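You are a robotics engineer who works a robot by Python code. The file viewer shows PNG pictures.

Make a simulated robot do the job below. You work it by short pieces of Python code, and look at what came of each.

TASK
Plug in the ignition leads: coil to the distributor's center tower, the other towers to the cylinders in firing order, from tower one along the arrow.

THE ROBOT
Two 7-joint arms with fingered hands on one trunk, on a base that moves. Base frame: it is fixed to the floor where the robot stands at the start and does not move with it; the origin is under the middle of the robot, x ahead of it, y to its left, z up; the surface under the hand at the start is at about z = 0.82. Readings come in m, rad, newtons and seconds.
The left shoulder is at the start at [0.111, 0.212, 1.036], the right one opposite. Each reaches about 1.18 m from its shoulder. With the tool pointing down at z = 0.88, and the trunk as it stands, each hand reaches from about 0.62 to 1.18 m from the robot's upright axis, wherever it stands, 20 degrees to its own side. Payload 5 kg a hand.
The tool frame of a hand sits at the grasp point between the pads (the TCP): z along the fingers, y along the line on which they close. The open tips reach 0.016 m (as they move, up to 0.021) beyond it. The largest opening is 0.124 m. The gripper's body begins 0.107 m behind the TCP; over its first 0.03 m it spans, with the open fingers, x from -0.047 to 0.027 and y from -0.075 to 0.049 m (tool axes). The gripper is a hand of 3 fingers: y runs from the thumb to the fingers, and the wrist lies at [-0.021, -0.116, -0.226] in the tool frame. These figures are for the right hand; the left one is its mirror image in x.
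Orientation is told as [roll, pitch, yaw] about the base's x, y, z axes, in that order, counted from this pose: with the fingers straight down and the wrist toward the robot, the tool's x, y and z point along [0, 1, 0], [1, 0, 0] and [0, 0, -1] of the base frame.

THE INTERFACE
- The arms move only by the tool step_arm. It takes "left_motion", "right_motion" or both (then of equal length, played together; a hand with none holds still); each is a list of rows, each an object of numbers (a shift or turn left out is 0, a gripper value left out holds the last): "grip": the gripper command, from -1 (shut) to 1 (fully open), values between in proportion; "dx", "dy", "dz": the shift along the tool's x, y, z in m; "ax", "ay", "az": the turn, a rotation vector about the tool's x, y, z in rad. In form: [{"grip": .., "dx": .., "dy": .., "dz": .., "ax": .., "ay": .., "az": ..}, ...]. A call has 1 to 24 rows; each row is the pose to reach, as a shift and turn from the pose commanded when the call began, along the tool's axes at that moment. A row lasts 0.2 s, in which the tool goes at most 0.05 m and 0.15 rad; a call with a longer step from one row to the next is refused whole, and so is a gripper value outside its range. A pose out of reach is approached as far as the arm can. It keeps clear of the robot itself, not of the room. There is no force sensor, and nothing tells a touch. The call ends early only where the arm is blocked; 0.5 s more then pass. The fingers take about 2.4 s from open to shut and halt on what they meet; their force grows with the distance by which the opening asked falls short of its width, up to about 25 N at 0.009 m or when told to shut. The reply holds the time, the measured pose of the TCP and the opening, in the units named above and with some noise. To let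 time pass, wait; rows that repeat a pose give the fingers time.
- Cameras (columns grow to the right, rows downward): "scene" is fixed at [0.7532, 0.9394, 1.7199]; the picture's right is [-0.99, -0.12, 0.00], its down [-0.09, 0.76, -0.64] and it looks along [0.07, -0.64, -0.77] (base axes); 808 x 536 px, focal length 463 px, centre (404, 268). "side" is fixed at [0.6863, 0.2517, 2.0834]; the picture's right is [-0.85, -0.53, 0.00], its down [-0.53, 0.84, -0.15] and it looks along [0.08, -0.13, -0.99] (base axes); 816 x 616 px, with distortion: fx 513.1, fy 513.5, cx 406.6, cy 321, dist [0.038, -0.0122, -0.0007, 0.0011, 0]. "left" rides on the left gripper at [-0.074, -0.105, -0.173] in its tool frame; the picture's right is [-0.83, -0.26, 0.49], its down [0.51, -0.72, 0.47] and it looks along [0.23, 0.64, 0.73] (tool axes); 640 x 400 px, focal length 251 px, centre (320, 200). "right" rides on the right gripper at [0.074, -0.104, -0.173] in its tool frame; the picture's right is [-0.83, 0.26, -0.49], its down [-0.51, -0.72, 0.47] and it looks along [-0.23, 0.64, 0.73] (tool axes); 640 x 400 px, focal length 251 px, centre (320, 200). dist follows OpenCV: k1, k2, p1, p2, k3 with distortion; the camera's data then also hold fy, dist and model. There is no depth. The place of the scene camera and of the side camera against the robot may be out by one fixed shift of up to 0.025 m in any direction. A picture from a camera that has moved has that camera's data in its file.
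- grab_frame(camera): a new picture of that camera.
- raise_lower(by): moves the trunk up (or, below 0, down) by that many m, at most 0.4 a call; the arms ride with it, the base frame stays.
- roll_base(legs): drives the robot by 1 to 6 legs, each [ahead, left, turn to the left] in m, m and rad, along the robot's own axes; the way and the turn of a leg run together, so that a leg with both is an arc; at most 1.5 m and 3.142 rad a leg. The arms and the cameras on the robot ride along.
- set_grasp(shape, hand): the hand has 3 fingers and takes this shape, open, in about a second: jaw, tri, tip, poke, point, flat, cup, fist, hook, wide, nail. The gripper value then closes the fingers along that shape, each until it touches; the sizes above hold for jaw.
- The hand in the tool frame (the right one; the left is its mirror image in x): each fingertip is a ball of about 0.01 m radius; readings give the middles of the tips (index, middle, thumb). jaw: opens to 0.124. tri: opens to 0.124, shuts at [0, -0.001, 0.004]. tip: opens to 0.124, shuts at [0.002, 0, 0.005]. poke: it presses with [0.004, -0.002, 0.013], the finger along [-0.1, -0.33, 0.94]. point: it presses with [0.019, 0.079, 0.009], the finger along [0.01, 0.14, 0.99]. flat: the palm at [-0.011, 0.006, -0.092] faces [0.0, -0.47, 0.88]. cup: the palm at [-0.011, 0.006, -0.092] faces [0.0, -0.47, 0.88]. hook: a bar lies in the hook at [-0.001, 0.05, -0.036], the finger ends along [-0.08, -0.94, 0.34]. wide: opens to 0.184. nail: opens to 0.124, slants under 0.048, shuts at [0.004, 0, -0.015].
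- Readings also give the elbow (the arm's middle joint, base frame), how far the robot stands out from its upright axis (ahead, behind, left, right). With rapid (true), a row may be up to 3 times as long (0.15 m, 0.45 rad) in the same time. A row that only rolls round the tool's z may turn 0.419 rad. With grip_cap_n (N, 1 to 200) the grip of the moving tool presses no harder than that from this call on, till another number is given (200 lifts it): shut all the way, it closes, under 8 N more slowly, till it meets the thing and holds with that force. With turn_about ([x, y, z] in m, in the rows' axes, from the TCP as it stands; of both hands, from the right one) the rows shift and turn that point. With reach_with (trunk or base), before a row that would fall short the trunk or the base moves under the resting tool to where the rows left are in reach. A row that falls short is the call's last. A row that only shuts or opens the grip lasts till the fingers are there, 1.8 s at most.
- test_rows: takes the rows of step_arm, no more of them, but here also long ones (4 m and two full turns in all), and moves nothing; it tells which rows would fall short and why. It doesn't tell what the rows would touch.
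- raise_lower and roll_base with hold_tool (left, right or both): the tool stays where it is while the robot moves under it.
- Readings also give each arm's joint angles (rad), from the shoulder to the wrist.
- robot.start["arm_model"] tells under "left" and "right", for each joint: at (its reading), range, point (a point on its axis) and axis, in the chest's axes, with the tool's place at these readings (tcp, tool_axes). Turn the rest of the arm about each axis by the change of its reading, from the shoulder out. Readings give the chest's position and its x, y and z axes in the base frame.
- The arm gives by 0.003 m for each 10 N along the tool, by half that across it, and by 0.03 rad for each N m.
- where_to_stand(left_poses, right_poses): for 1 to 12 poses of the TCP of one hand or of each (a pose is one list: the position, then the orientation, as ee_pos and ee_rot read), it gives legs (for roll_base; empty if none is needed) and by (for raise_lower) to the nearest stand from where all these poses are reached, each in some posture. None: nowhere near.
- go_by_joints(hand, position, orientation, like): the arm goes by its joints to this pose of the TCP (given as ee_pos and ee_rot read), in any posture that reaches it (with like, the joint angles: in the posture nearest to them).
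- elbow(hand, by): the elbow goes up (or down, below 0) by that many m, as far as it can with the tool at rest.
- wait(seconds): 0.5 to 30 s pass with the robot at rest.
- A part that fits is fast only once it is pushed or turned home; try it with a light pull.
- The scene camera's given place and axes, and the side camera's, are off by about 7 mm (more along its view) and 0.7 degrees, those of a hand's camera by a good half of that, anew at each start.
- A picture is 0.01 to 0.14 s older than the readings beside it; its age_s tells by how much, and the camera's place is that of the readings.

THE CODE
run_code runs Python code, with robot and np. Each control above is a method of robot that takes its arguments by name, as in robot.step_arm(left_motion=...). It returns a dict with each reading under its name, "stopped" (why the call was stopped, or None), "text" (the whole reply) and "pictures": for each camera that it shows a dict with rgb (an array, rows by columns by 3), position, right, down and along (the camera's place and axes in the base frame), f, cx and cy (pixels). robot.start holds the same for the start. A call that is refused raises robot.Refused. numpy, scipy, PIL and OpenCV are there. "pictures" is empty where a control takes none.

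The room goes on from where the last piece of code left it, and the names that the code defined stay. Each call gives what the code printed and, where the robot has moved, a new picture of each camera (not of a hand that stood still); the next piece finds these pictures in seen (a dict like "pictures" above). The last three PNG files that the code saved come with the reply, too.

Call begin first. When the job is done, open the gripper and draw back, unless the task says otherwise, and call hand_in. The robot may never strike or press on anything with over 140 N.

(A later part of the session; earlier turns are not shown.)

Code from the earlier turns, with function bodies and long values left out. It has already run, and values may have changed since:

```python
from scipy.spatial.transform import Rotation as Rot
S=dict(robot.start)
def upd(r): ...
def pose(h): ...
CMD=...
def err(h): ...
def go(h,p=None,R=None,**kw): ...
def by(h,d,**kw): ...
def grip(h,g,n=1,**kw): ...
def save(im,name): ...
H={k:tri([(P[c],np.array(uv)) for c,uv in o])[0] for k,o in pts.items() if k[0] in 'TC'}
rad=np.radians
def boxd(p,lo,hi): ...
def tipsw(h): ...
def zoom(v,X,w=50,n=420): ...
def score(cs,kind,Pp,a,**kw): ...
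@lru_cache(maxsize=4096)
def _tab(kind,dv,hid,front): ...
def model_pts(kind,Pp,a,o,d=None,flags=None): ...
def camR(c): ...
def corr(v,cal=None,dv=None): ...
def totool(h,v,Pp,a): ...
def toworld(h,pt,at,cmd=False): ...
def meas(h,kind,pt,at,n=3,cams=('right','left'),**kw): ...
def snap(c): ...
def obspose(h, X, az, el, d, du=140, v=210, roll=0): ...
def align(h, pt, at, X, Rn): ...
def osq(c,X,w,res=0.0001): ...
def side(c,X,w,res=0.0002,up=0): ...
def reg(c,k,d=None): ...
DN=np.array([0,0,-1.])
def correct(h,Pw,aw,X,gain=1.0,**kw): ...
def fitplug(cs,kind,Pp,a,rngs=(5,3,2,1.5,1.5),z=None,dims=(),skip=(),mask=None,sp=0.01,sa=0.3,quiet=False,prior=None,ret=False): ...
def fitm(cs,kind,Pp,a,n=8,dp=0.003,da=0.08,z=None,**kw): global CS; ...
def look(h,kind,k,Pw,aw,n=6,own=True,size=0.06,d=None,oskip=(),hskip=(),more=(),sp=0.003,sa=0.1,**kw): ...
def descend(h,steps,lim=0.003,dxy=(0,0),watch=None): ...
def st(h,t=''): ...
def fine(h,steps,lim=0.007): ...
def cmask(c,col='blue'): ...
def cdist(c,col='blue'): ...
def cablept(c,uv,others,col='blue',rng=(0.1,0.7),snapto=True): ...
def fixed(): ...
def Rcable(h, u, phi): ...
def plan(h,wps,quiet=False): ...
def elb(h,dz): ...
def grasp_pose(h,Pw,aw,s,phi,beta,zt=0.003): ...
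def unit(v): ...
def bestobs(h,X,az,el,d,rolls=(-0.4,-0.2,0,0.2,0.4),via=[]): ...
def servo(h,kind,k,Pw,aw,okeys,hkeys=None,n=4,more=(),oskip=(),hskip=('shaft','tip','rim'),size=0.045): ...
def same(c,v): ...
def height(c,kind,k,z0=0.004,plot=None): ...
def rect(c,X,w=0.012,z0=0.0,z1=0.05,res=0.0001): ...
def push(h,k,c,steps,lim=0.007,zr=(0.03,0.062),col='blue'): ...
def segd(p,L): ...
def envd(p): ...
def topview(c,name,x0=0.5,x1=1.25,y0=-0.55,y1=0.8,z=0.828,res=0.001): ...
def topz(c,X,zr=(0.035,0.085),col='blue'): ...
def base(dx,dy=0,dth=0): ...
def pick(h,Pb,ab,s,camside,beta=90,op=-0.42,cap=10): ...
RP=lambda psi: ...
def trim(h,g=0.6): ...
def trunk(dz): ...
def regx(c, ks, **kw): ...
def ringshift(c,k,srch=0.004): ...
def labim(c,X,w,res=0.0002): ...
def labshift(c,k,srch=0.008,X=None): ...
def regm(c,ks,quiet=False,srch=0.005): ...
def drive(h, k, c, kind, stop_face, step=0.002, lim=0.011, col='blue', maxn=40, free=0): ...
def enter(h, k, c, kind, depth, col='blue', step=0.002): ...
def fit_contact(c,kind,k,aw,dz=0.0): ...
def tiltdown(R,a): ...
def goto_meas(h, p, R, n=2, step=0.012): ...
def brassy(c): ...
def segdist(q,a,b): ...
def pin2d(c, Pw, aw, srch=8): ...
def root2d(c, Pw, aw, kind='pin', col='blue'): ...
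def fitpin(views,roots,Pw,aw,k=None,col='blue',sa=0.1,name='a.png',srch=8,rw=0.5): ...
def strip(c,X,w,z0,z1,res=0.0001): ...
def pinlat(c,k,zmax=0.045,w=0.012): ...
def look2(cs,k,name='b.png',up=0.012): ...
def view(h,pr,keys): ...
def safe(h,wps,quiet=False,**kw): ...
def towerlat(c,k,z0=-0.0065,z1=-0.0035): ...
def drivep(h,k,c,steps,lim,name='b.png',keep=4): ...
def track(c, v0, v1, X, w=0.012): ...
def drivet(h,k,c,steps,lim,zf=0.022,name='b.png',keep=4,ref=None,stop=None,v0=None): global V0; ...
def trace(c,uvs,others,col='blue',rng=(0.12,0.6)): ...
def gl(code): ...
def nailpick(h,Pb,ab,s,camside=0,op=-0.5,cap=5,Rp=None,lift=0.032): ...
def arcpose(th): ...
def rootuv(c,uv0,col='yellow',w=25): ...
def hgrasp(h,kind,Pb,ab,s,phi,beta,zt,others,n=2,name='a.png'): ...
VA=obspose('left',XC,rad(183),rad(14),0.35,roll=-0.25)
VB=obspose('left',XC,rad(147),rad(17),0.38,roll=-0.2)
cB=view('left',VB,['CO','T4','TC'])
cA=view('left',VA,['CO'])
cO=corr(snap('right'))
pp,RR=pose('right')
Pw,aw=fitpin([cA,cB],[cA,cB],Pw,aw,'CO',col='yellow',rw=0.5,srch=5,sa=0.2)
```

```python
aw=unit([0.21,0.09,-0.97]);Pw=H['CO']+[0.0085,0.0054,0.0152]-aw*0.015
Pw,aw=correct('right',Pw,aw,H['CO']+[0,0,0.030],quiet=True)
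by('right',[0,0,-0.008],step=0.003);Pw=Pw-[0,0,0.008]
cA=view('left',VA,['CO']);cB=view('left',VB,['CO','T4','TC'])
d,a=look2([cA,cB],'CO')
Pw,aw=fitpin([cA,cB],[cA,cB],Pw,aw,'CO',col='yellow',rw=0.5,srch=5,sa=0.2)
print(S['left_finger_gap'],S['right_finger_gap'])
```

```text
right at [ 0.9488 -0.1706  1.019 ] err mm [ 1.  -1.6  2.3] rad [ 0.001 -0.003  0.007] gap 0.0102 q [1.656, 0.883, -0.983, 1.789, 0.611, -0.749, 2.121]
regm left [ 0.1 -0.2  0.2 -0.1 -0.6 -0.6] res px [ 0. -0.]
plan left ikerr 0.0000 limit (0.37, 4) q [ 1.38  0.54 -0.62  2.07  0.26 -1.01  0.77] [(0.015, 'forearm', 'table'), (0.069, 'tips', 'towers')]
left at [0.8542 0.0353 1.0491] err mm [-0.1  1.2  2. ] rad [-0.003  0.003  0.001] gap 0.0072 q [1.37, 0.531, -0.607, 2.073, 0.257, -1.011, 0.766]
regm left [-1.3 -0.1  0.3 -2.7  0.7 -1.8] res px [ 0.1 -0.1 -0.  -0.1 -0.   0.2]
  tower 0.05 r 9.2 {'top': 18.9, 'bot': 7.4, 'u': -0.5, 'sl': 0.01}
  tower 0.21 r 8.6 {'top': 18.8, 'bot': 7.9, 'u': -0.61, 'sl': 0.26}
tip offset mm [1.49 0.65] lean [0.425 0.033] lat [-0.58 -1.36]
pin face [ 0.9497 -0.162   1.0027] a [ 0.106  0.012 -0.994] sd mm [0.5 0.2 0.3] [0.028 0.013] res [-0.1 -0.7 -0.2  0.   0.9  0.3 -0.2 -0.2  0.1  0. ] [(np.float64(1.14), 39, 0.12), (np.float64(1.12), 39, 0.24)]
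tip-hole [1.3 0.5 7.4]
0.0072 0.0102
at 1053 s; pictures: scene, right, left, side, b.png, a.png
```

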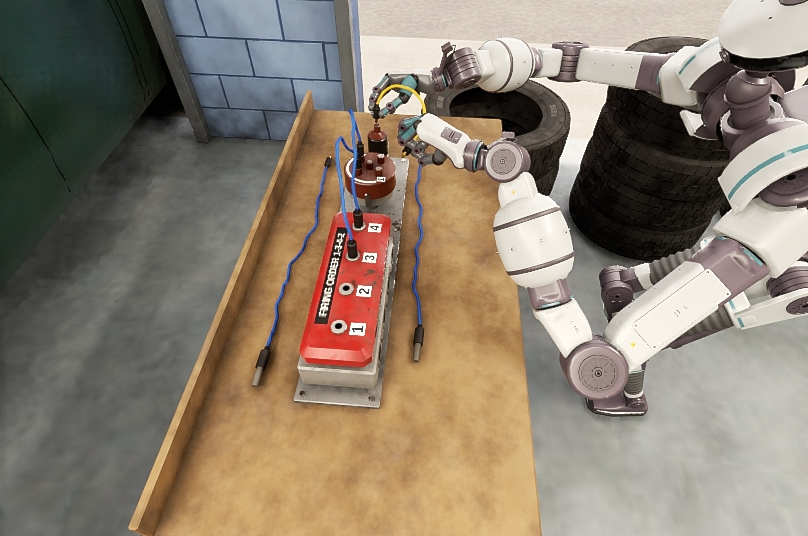

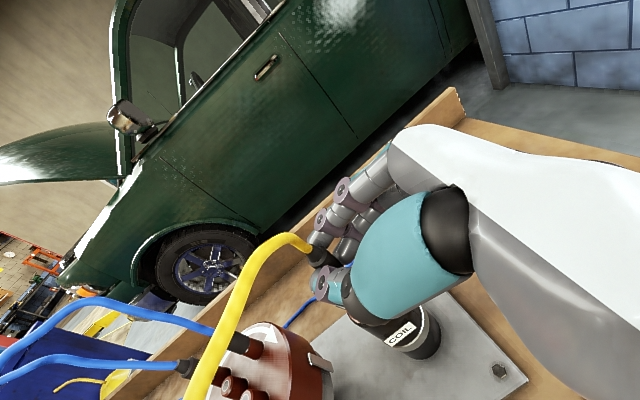

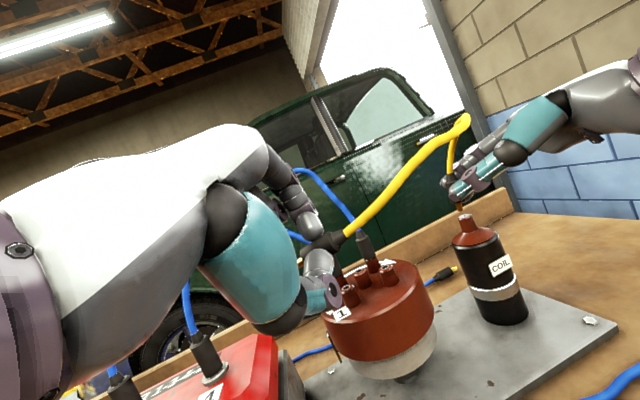

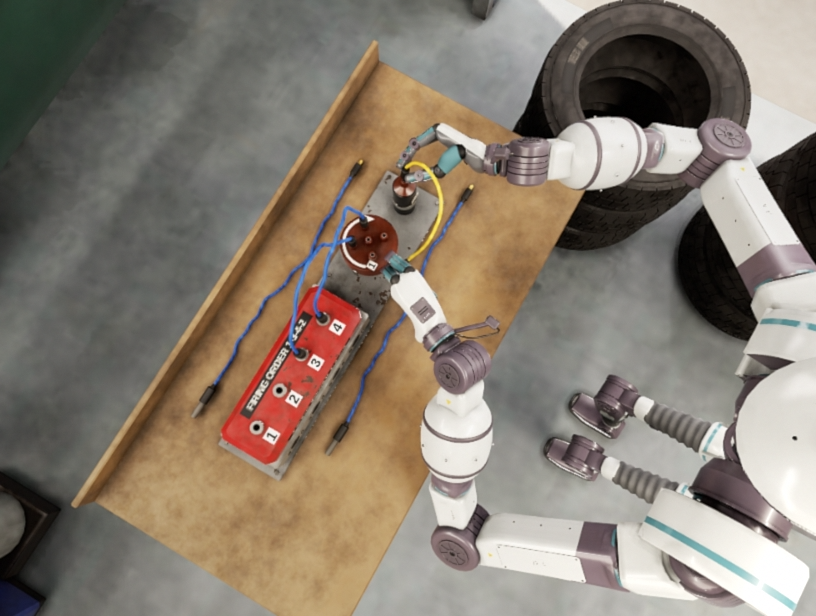

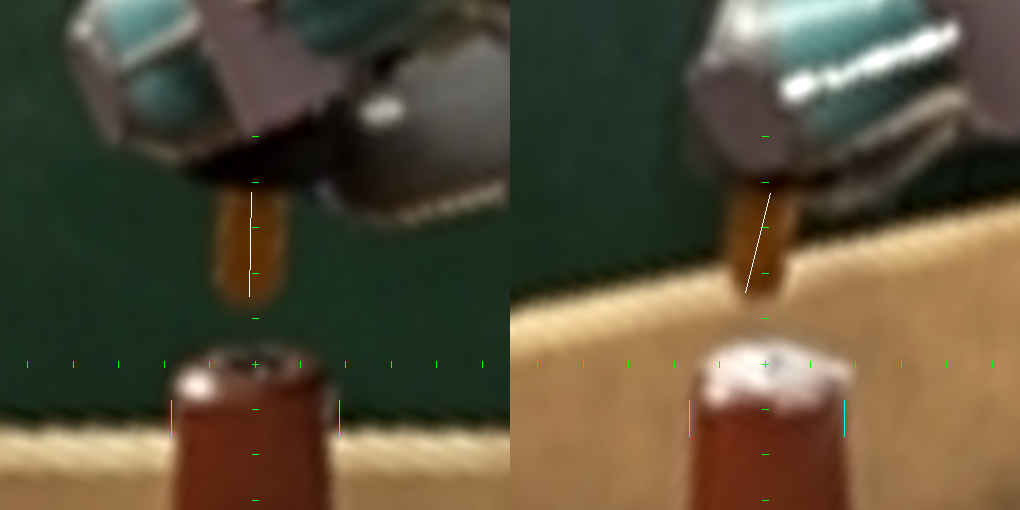

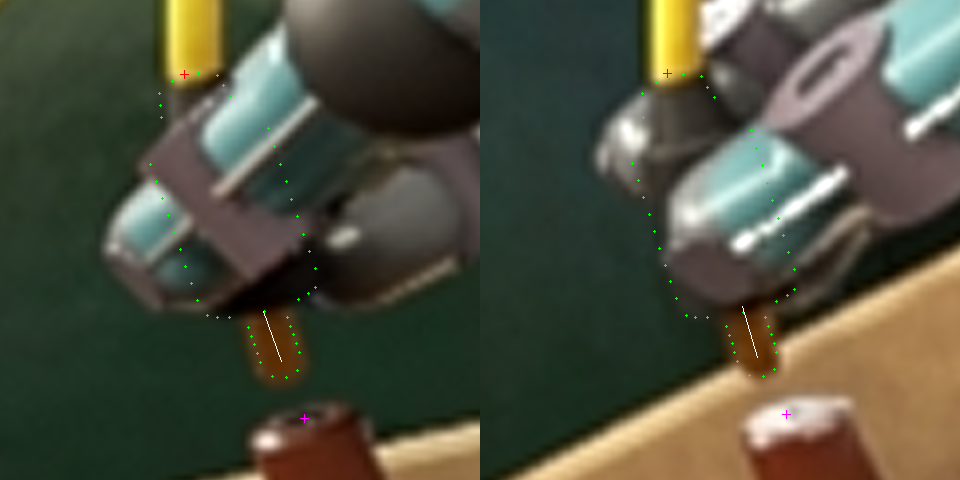

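```python
aw=unit([0.11,0.025,-1]);Pw=H['CO']+[0.0014,0.0006,0.007]-aw*0.015
Pw,aw=correct('right',Pw,aw,H['CO']+[0,0,0.029],quiet=True)
by('right',[0,0,-0.008],step=0.003);Pw=Pw-[0,0,0.008]
cB=view('left',VB,['CO','T4','TC']);cA=view('left',VA,['CO'])
d,a=look2([cA,cB],'CO')
Pw,aw=fitpin([cA,cB],[cA,cB],Pw,aw,'CO',col='yellow',rw=0.5,srch=5,sa=0.2)
print(S['left_finger_gap'],S['right_finger_gap'])
```

```text
right at [ 0.9499 -0.1697  1.0186] err mm [ 0.2 -0.9  2.5] rad [-0.002 -0.004  0.003] gap 0.0089 q [1.721, 0.873, -1.011, 1.761, 0.75, -0.848, 2.044]
regm left [-1.4  0.   0.4 -2.3  0.7 -1.9] res px [ 0.1 -0.1 -0.  -0.1 -0.   0.2]
plan left ikerr 0.0000 limit (0.33, 6) q [ 1.32  0.08 -0.87  2.07 -0.72 -1.68  1.  ] [(0.015, 'forearm', 'table'), (0.071, 'tips', 'towers')]
left at [ 0.7808 -0.0573  1.0271] err mm [-1.2  1.1  2.6] rad [-0.005 -0.    -0.005] gap 0.0077 q [1.316, 0.086, -0.862, 2.072, -0.709, -1.679, 1.004]
regm left [ 0.1 -0.2  0.2 -0.1 -0.6 -0.6] res px [ 0. -0.]
  tower 0.08 r 9.1 {'top': 19.4, 'bot': 8.8, 'u': -4.25, 'sl': 0.13}
  tower 0.24 r 8.6 {'top': 19.5, 'bot': 8.1, 'u': -4.81, 'sl': 0.2}
tip offset mm [2.8  4.72] lean [0.151 0.141] lat [-4.6  -5.49]
pin face [ 0.9519 -0.1592  1.0034] a [ 0.104  0.15  -0.983] sd mm [0.5 0.2 0.3] [0.029 0.013] res [ 0.1 -1.3  0.4 -0.1  1.1  1.7  0.4  1.   0.2 -0.7] [(np.float64(1.08), 37, 0.13), (np.float64(1.24), 37, 0.21)]
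tip-hole [3.4 5.3 8.3]
0.0077 0.0085
at 1062 s; pictures: scene, right, left, side, b.png, a.png
```

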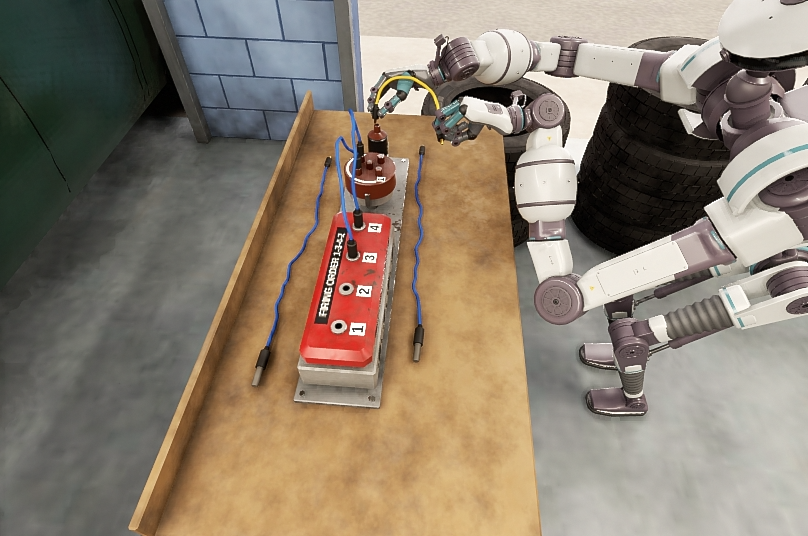

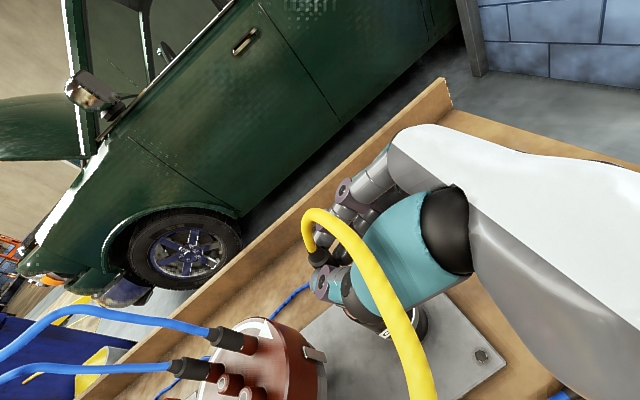

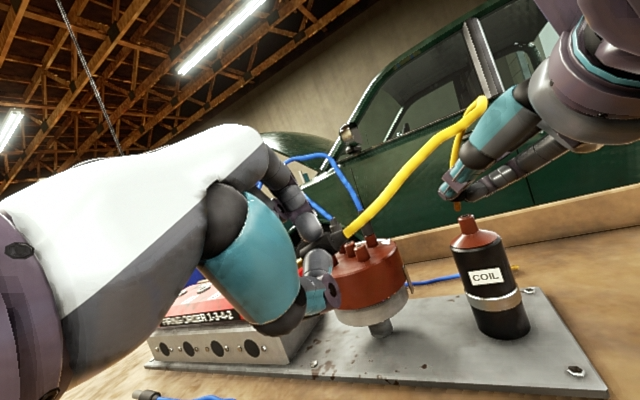

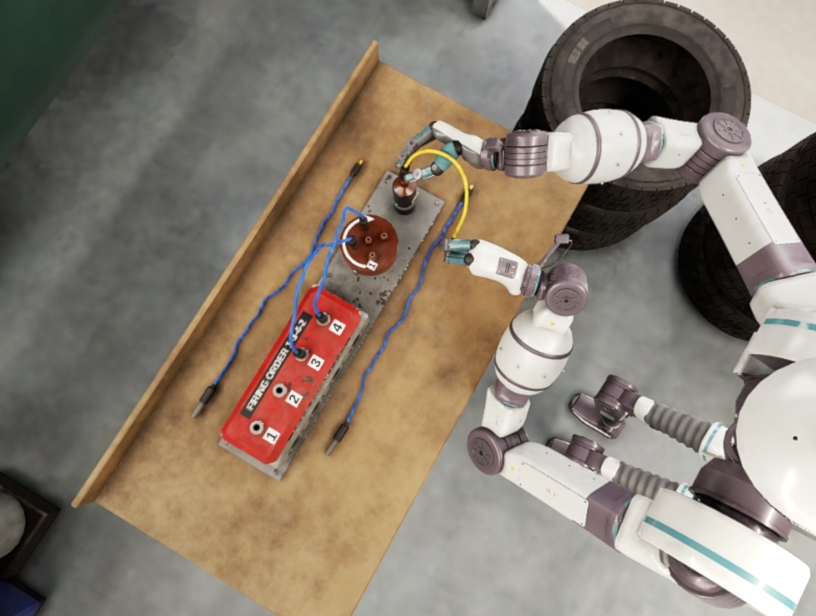

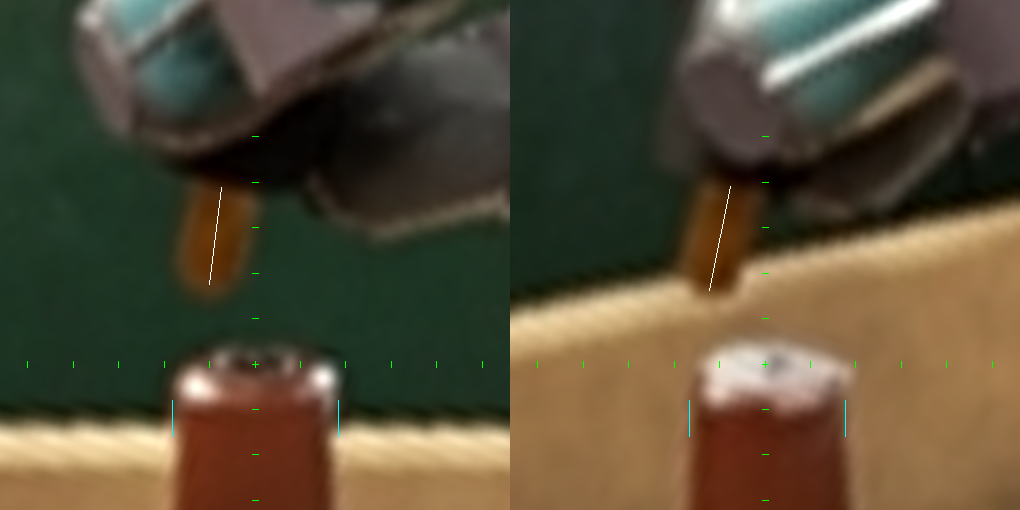

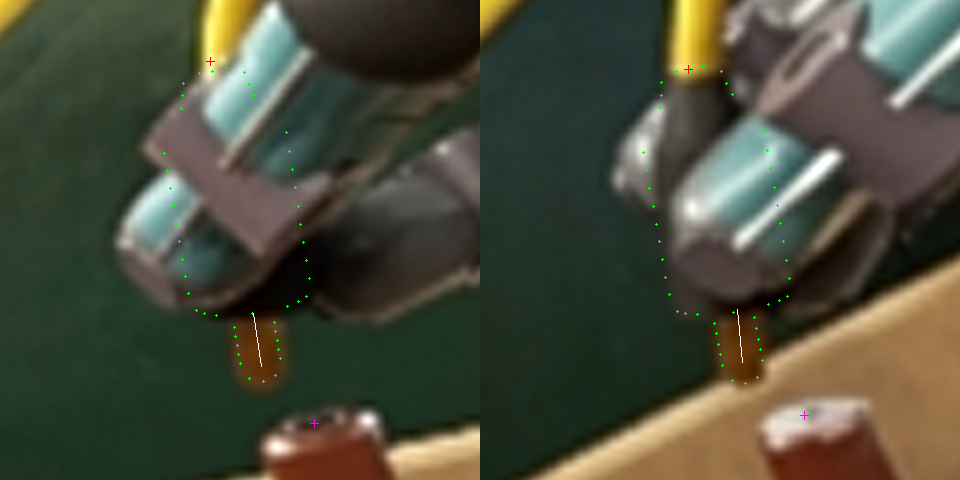

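```python
def qa(c,k):
    o=pinlat(same(c,snap('left')),k,w=0.02);return None if o is None else {q:round(float(o[q]),2) for q in('top','bot','u','sl')}
print(qa(cA,'CO'),S['time'])
grip('right',-1,1,grip_cap_n=8)
for i in range(3):
    print(qa(cA,'CO'),S['time'],S['right_finger_gap']);upd(robot.wait(seconds=0.7))
save(side(same(cA,snap('left')),H['CO'],0.04,res=0.00016,up=0.025),'a.png')
```

```text
{'top': 19.3, 'bot': 8.8, 'u': -4.25, 'sl': 0.14} 1061.1
right gap 0.0095 [[0.0134, 0.0125, 0.0064], [-0.0134, 0.0116, 0.0046], [0.0004, -0.0183, 0.0029]] None
{'top': 20.0, 'bot': 9.6, 'u': -5.21, 'sl': 0.17} 1062.3 0.0095
{'top': 20.0, 'bot': 9.8, 'u': -5.56, 'sl': 0.19} 1063.1 0.0089
{'top': 20.1, 'bot': 9.9, 'u': -5.58, 'sl': 0.2} 1063.8 0.0089
at 1064 s; pictures: scene, side, a.png
```

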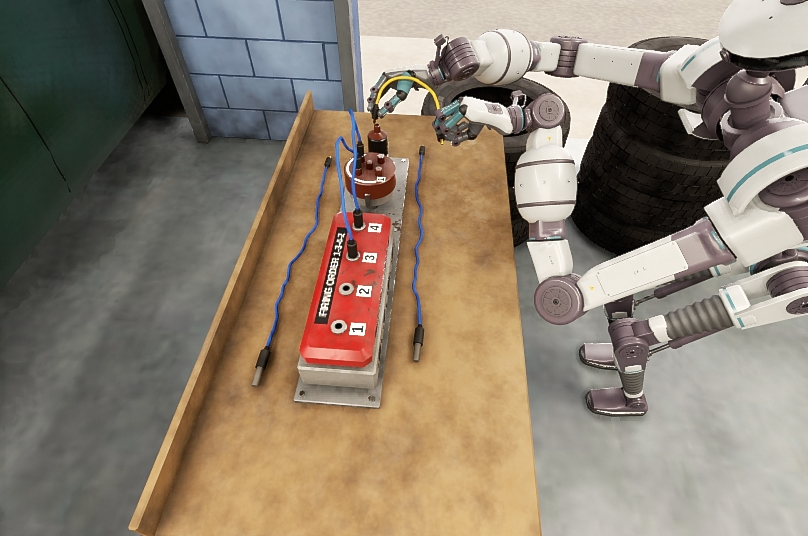

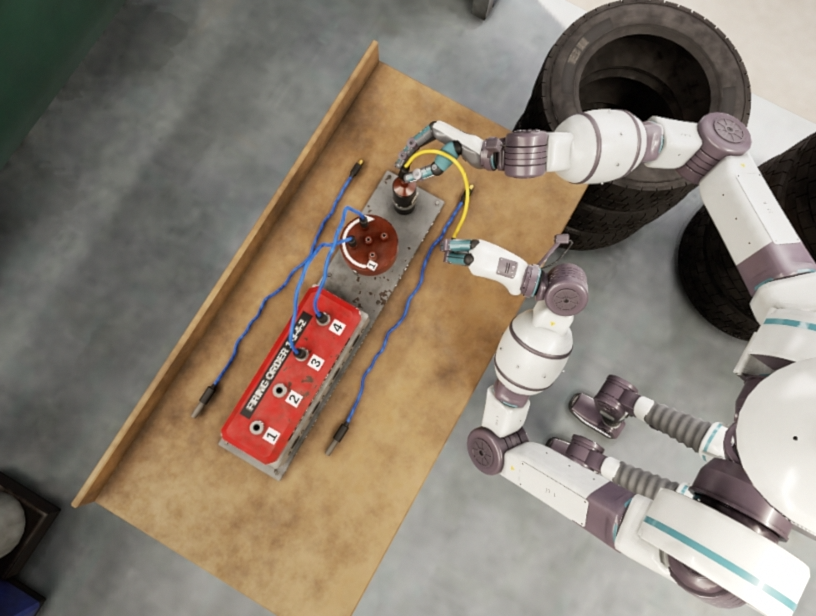

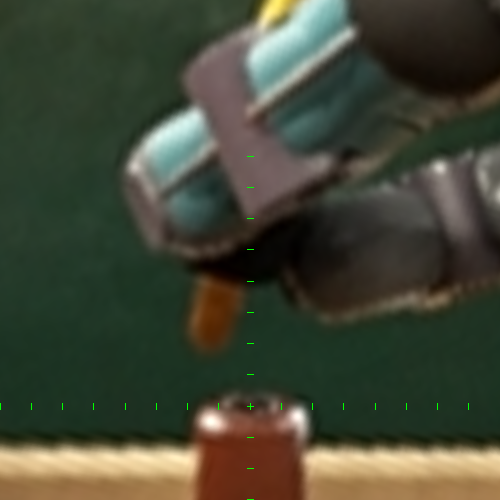

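```python
grip('right',-1,1,grip_cap_n=10)
ims=[]
def shot(c,k,o='left'):
    cc=same(c,snap(o));ims.append(side(cc,H[k],0.028,res=0.00014,up=0.014));q=pinlat(cc,k,w=0.02)
    print(None if q is None else {z:round(float(q[z]),2) for z in('top','bot','u','sl')},np.round(err('right' if o=='left' else 'left')[0]*1000,1),S['right_finger_gap'],S['left_finger_gap'])
by('right',[-0.0041,-0.0069,0.002],step=0.004,quiet=True);by('right',[0,0,-0.008],step=0.003,quiet=True);shot(cA,'CO')
save(np.hstack(ims),'a.png');save(zoom(snap('scene'),H['CO']+[0,0,0.01],14,400),'b.png')
```

```text
right gap 0.009 [[0.0123, 0.0121, 0.0059], [-0.0131, 0.0121, 0.005], [-0.0002, -0.0179, 0.0032]] None
{'top': 12.8, 'bot': 2.8, 'u': 0.8, 'sl': 0.14} [ 0.8 -1.   1.9] 0.0086 0.0074
at 1068 s; pictures: scene, right, side, a.png, b.png
```

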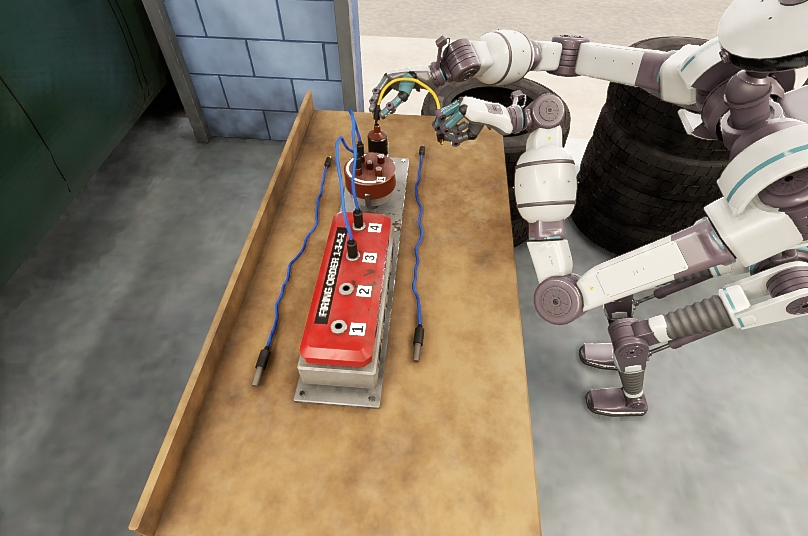

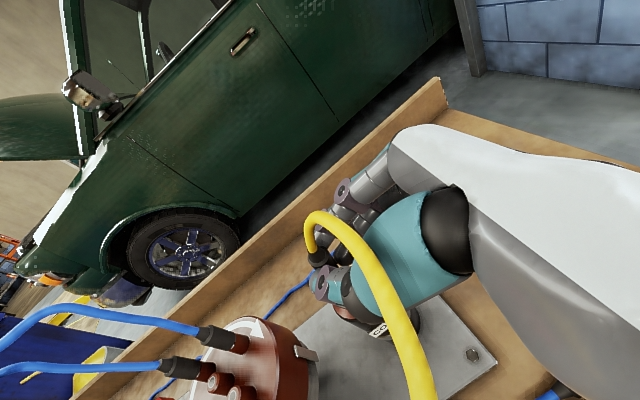

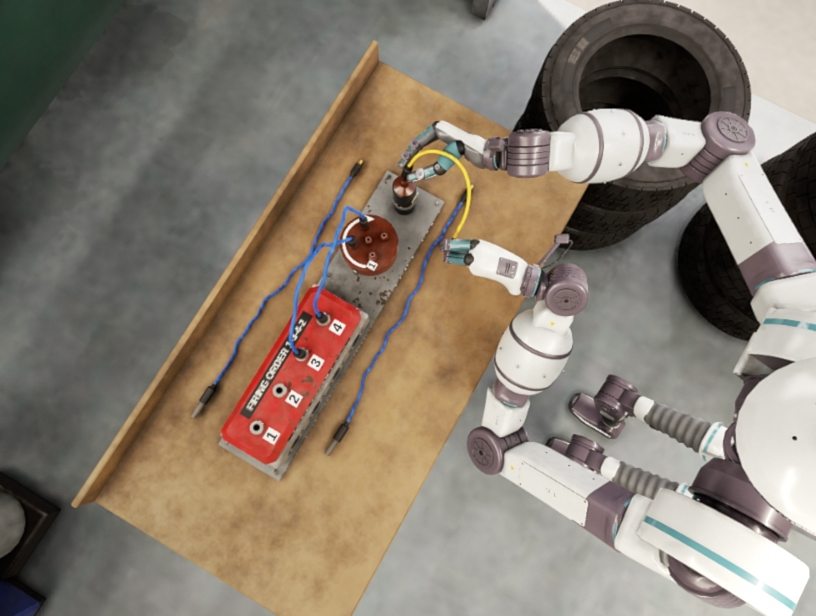

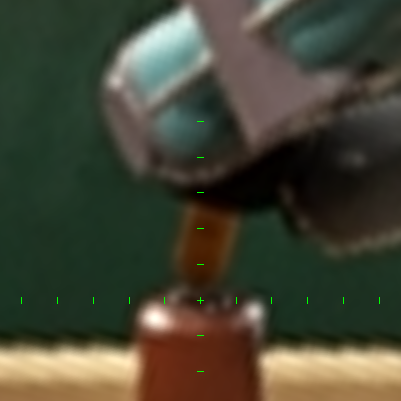

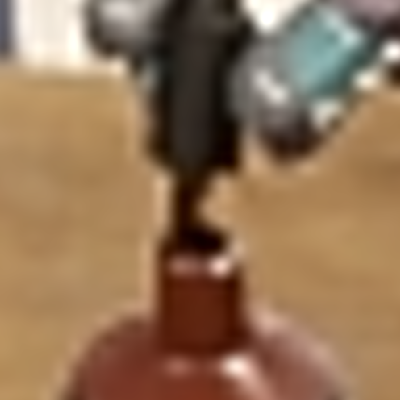

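```python
def scv(k,n=4):
    # several frames of the scene camera, averaged against the grain
    vs=[snap('scene') for i in range(n)];c=corr(vs[0]);c['rgb']=np.mean([v['rgb'] for v in vs],0).astype(np.uint8);c['_f']=None;return c
ims=[side(scv('CO'),H['CO'],0.028,res=0.00014,up=0.014)]
by('right',[-0.0022,-0.0002,0.004],step=0.004,quiet=True);by('right',[0,0,-0.004],step=0.003,quiet=True);shot(cA,'CO')
ims.append(side(scv('CO'),H['CO'],0.028,res=0.00014,up=0.014))
save(np.hstack(ims),'a.png')
```

```text
{'top': 12.7, 'bot': 3.6, 'u': 0.64, 'sl': 0.17} [ 1.1 -0.6  1.8] 0.0081 0.0074
at 1071 s; pictures: scene, side, a.png
```

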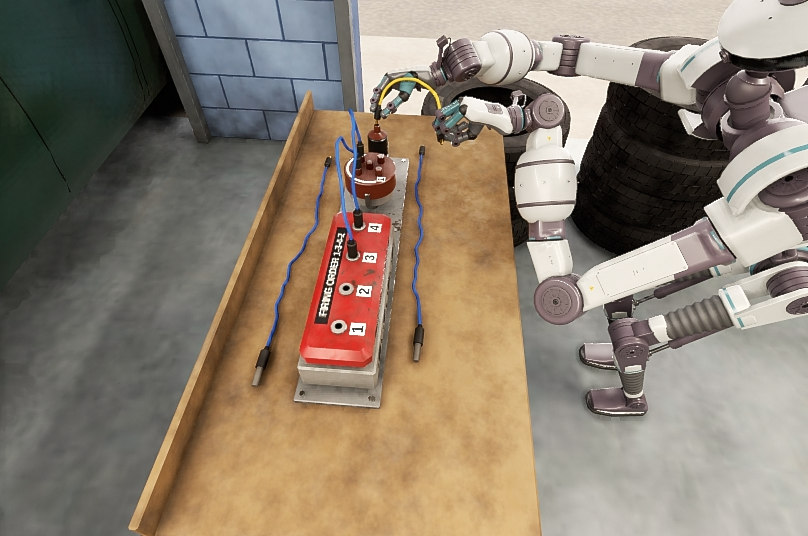

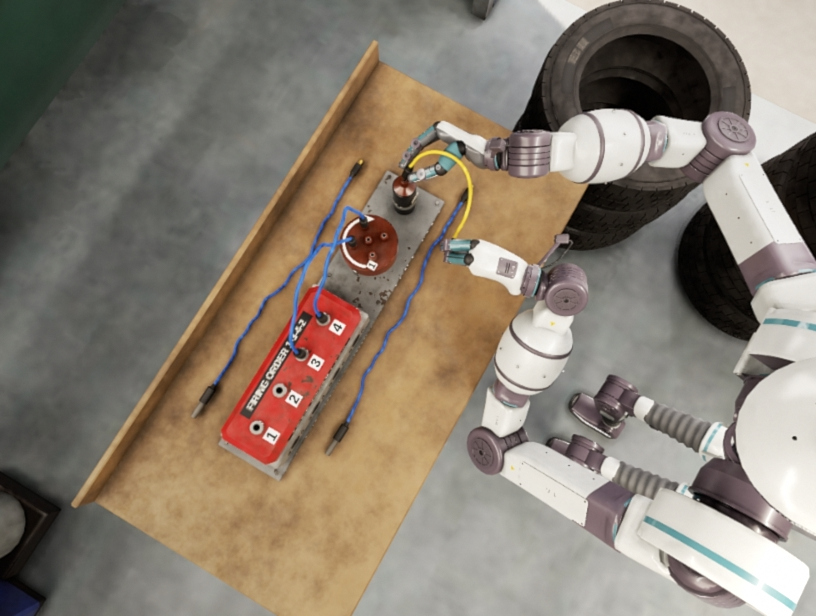

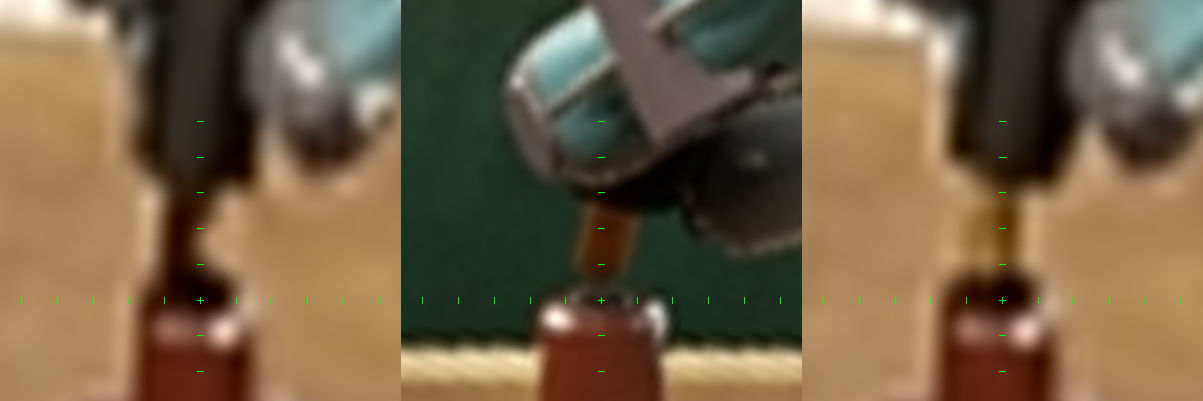

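```python
ims=[]
by('right',[-0.0004,0,-0.0055],step=0.003,quiet=True,settle=3);shot(cA,'CO')
by('right',[0.001,0.002,-0.002],step=0.003,quiet=True,settle=3);shot(cA,'CO')
by('right',[0.001,0.002,-0.002],step=0.003,quiet=True,settle=3);shot(cA,'CO')
ims.append(side(scv('CO'),H['CO'],0.028,res=0.00014,up=0.014))
save(np.hstack(ims),'a.png')
```

```text
{'top': 7.4, 'bot': -1.0, 'u': 1.07, 'sl': 0.15} [ 1.5 -0.6  3.8] 0.0087 0.0074
{'top': 7.5, 'bot': -1.0, 'u': 1.07, 'sl': 0.17} [ 0.8 -2.5  5.6] 0.0089 0.0074
{'top': 7.4, 'bot': -0.1, 'u': 0.99, 'sl': 0.15} [ 0.2 -4.   4.7] 0.0089 0.0075
at 1074 s; pictures: scene, right, side, a.png
```

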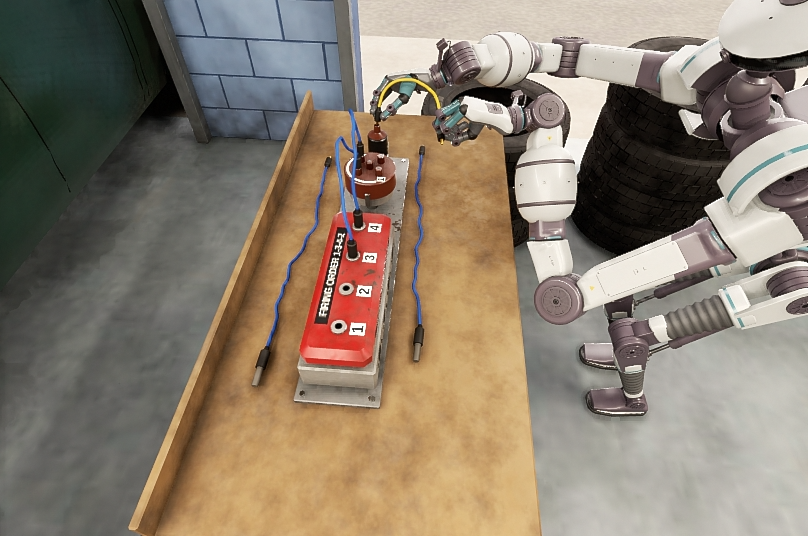

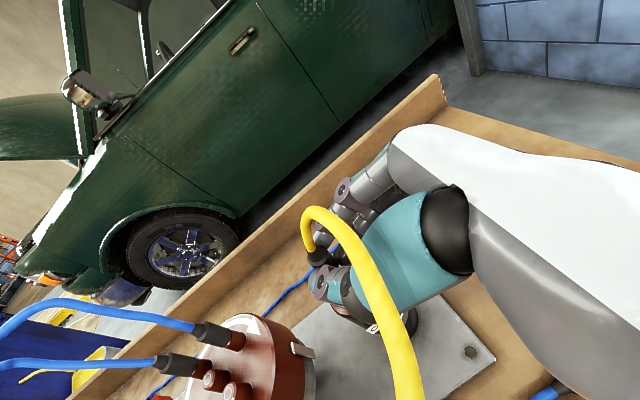

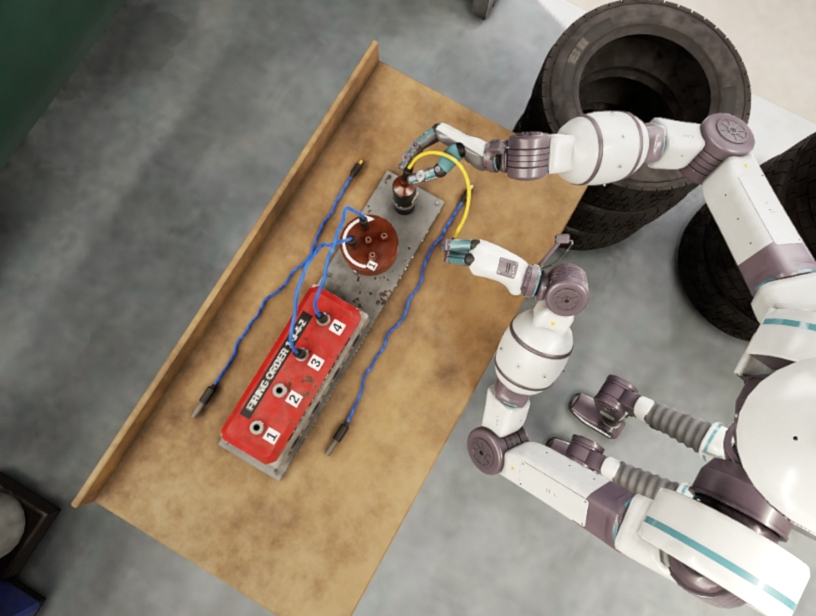

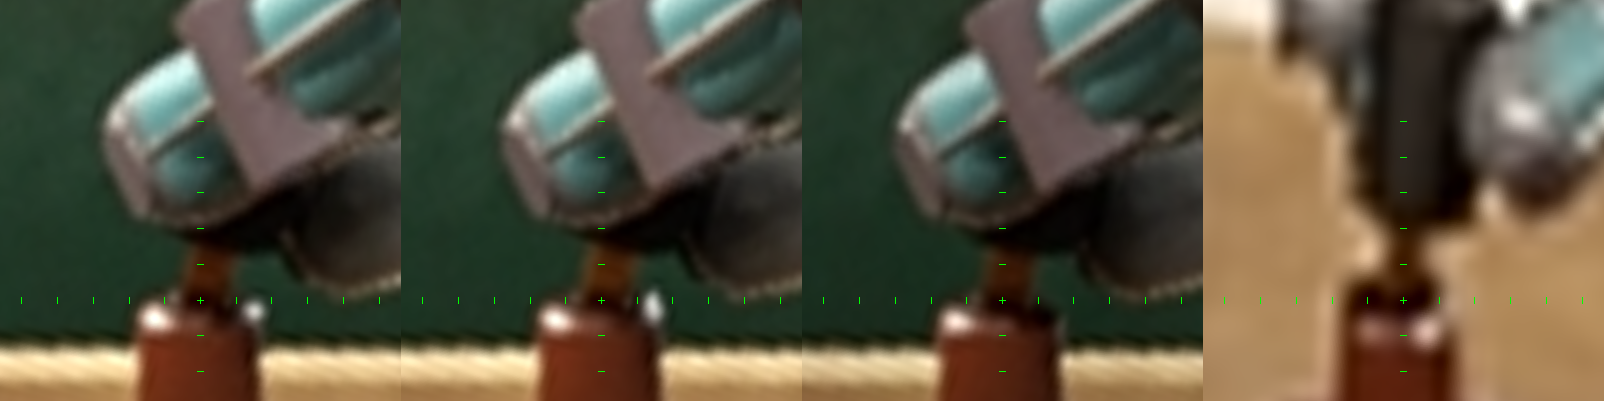

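```python
ims=[]
by('right',[-0.0012,-0.003,0.002],step=0.003,quiet=True,settle=2)
def turnabout(h,X,aw,gain=1.0,dz=0.0):
    ax=np.cross(unit(aw),DN);Rr=Rot.from_rotvec(unit(ax)*np.arcsin(np.linalg.norm(ax))*gain).as_matrix()
    p,R=CMD[h];go(h,np.array(X)+Rr@(p-np.array(X))+[0,0,dz],Rr@R,step=0.002,astep=0.025,quiet=True,settle=3)
turnabout('right',H['CO']+[0,0,-0.002],[0.05,0.085,-1]);shot(cA,'CO')
turnabout('right',H['CO']+[0,0,-0.002],[0.05,0.085,-1]);shot(cA,'CO')
ims.append(side(scv('CO'),H['CO'],0.028,res=0.00014,up=0.014))
save(np.hstack(ims),'a.png')
```

```text
{'top': 6.5, 'bot': -0.3, 'u': 1.01, 'sl': 0.16} [ 0.1 -2.7  3.8] 0.0068 0.0076
{'top': 6.4, 'bot': -3.0, 'u': -0.02, 'sl': -0.01} [ 0.5 -0.4  3.8] 0.0056 0.0076
at 1078 s; pictures: scene, right, side, a.png
```

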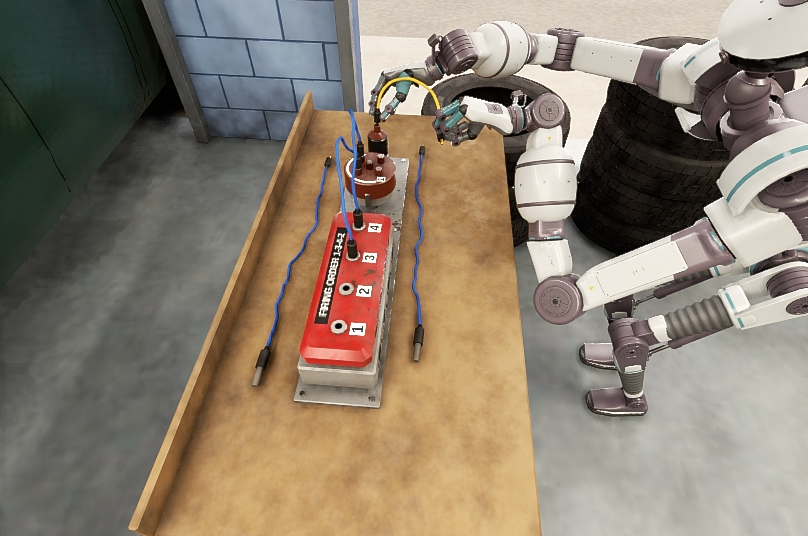

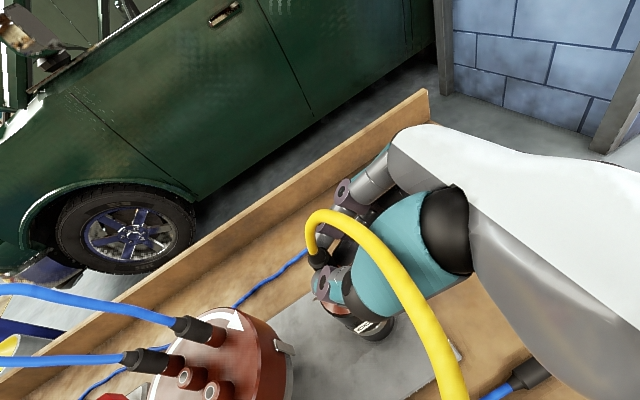

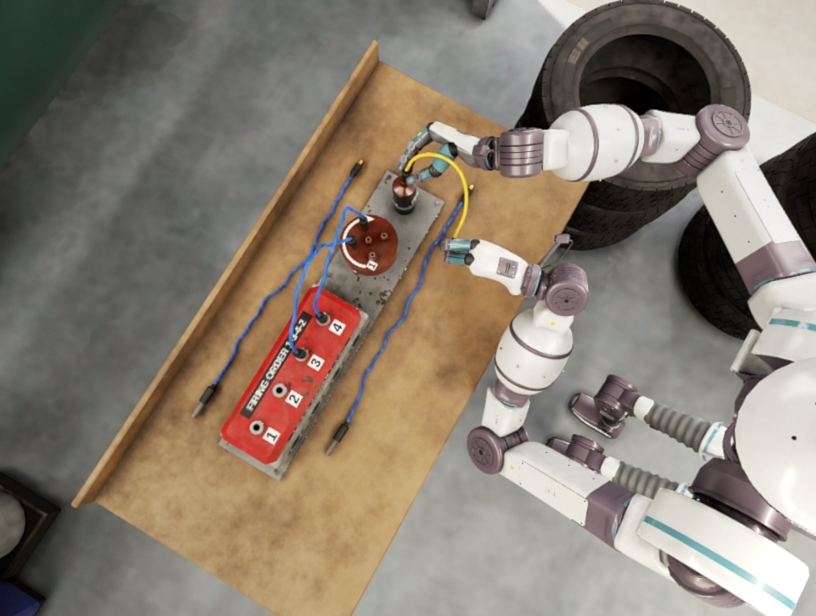

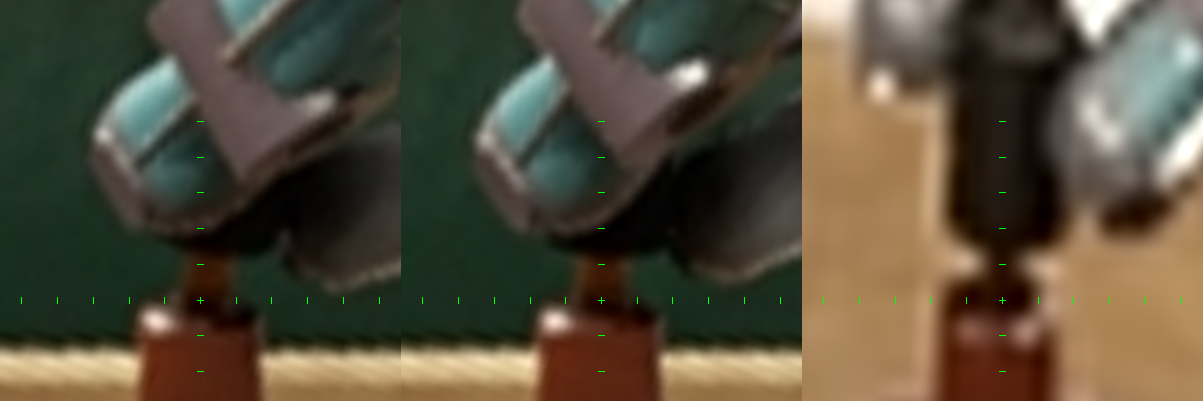

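```python
ims=[]
grip('right',-1,1,grip_cap_n=14)
for i in range(3):
    by('right',[0,0.0003,-0.002],step=0.003,quiet=True,settle=3);shot(cA,'CO')
    if err('right')[0][2]>0.0065:break
ims.append(side(scv('CO'),H['CO'],0.028,res=0.00014,up=0.014))
save(np.hstack(ims),'a.png')
```

```text
right gap 0.0053 [[0.0133, 0.011, 0.0058], [-0.0126, 0.0126, 0.0049], [-0.0011, -0.0181, 0.0043]] None
{'top': 6.4, 'bot': -3.0, 'u': 0.23, 'sl': 0.07} [ 0.6 -2.8  3.1] 0.0049 0.0076
None [ 2.2 -2.8  4.6] 0.0049 0.0076
None [ 2.2 -3.3  6.2] 0.0048 0.0076
at 1081 s; pictures: scene, right, side, a.png
```

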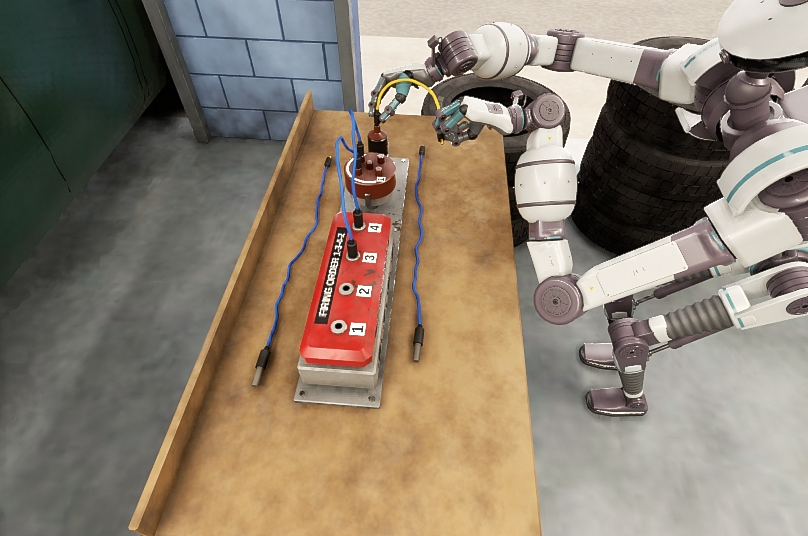

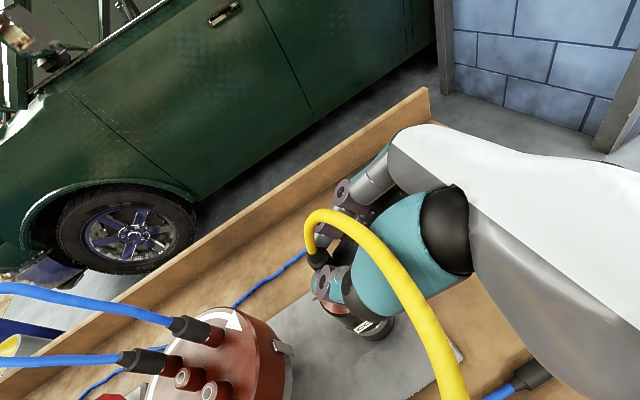

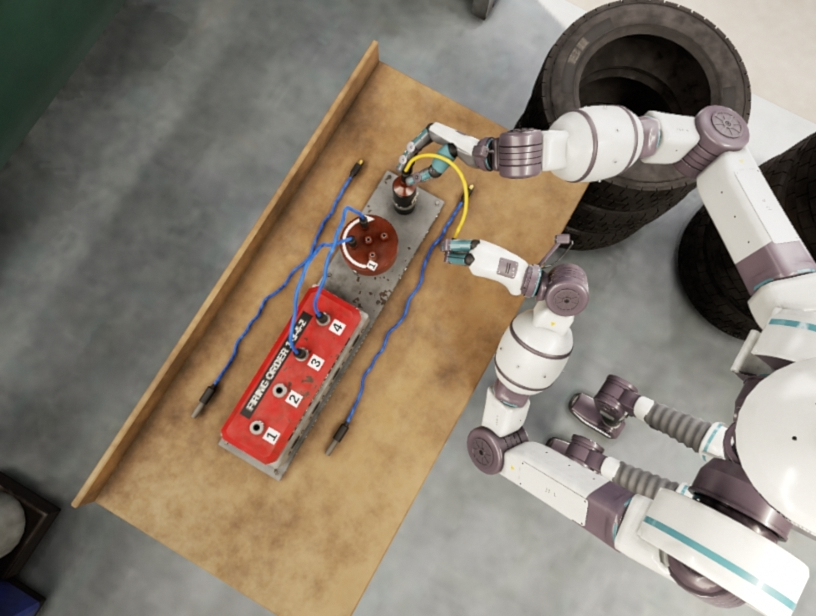

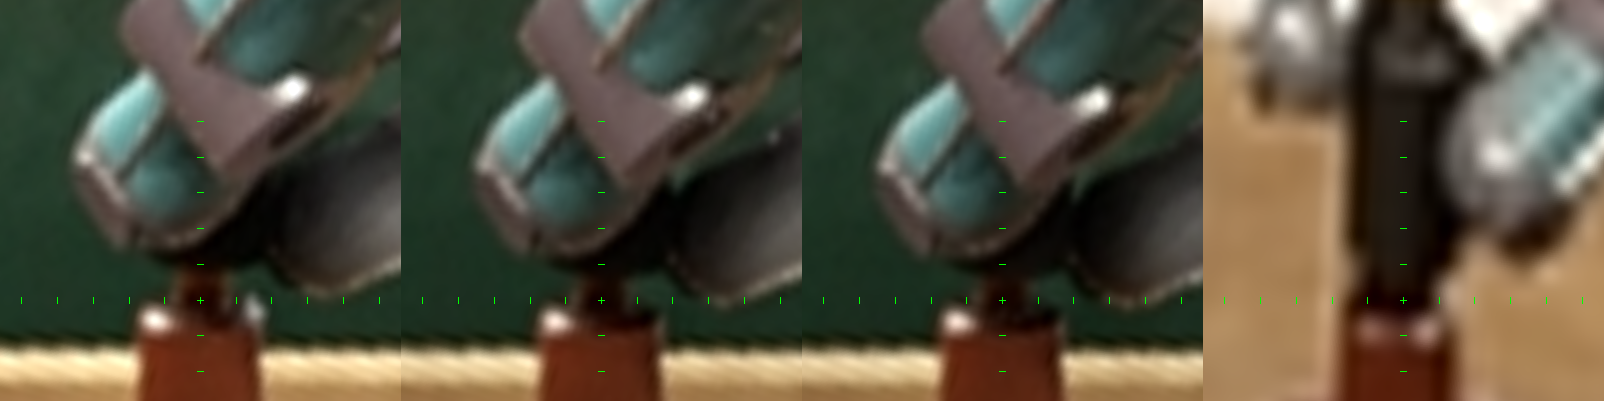

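```python
by('right',[0.001,-0.002,0.004],step=0.003,quiet=True,settle=2)
grip('right',-0.55,2)
c=same(cA,snap('left'));print('top',topz(c,H['CO'],(0.03,0.06),'yellow'))
p,R=grasp_pose('right',H['CO']+[0,0,0.0058],DN,0.0205,rad(55),rad(82),zt=0.002)
print(p,CMD['right'][0]);plan('right',[(p,R)])
save(np.hstack([side(c,H['CO'],0.035,res=0.00014,up=0.02),side(scv('CO'),H['CO'],0.035,res=0.00014,up=0.02)]),'a.png')
```

```text
right gap 0.0295 [[0.0116, 0.0226, 0.0039], [-0.0127, 0.0233, 0.0054], [0.0003, -0.0254, 0.003]] None
top 55.599999999999994
[ 0.9489 -0.164   1.007 ] [ 0.9473 -0.1717  1.0029]
plan right ikerr 0.0000 limit (0.68, 7) q [ 1.43  0.82 -0.81  1.79  0.27 -0.55  2.32] [(0.008, 'tips', 'coil'), (0.017, 'fingers', 'coil')]
at 1085 s; pictures: scene, right, side, a.png
```

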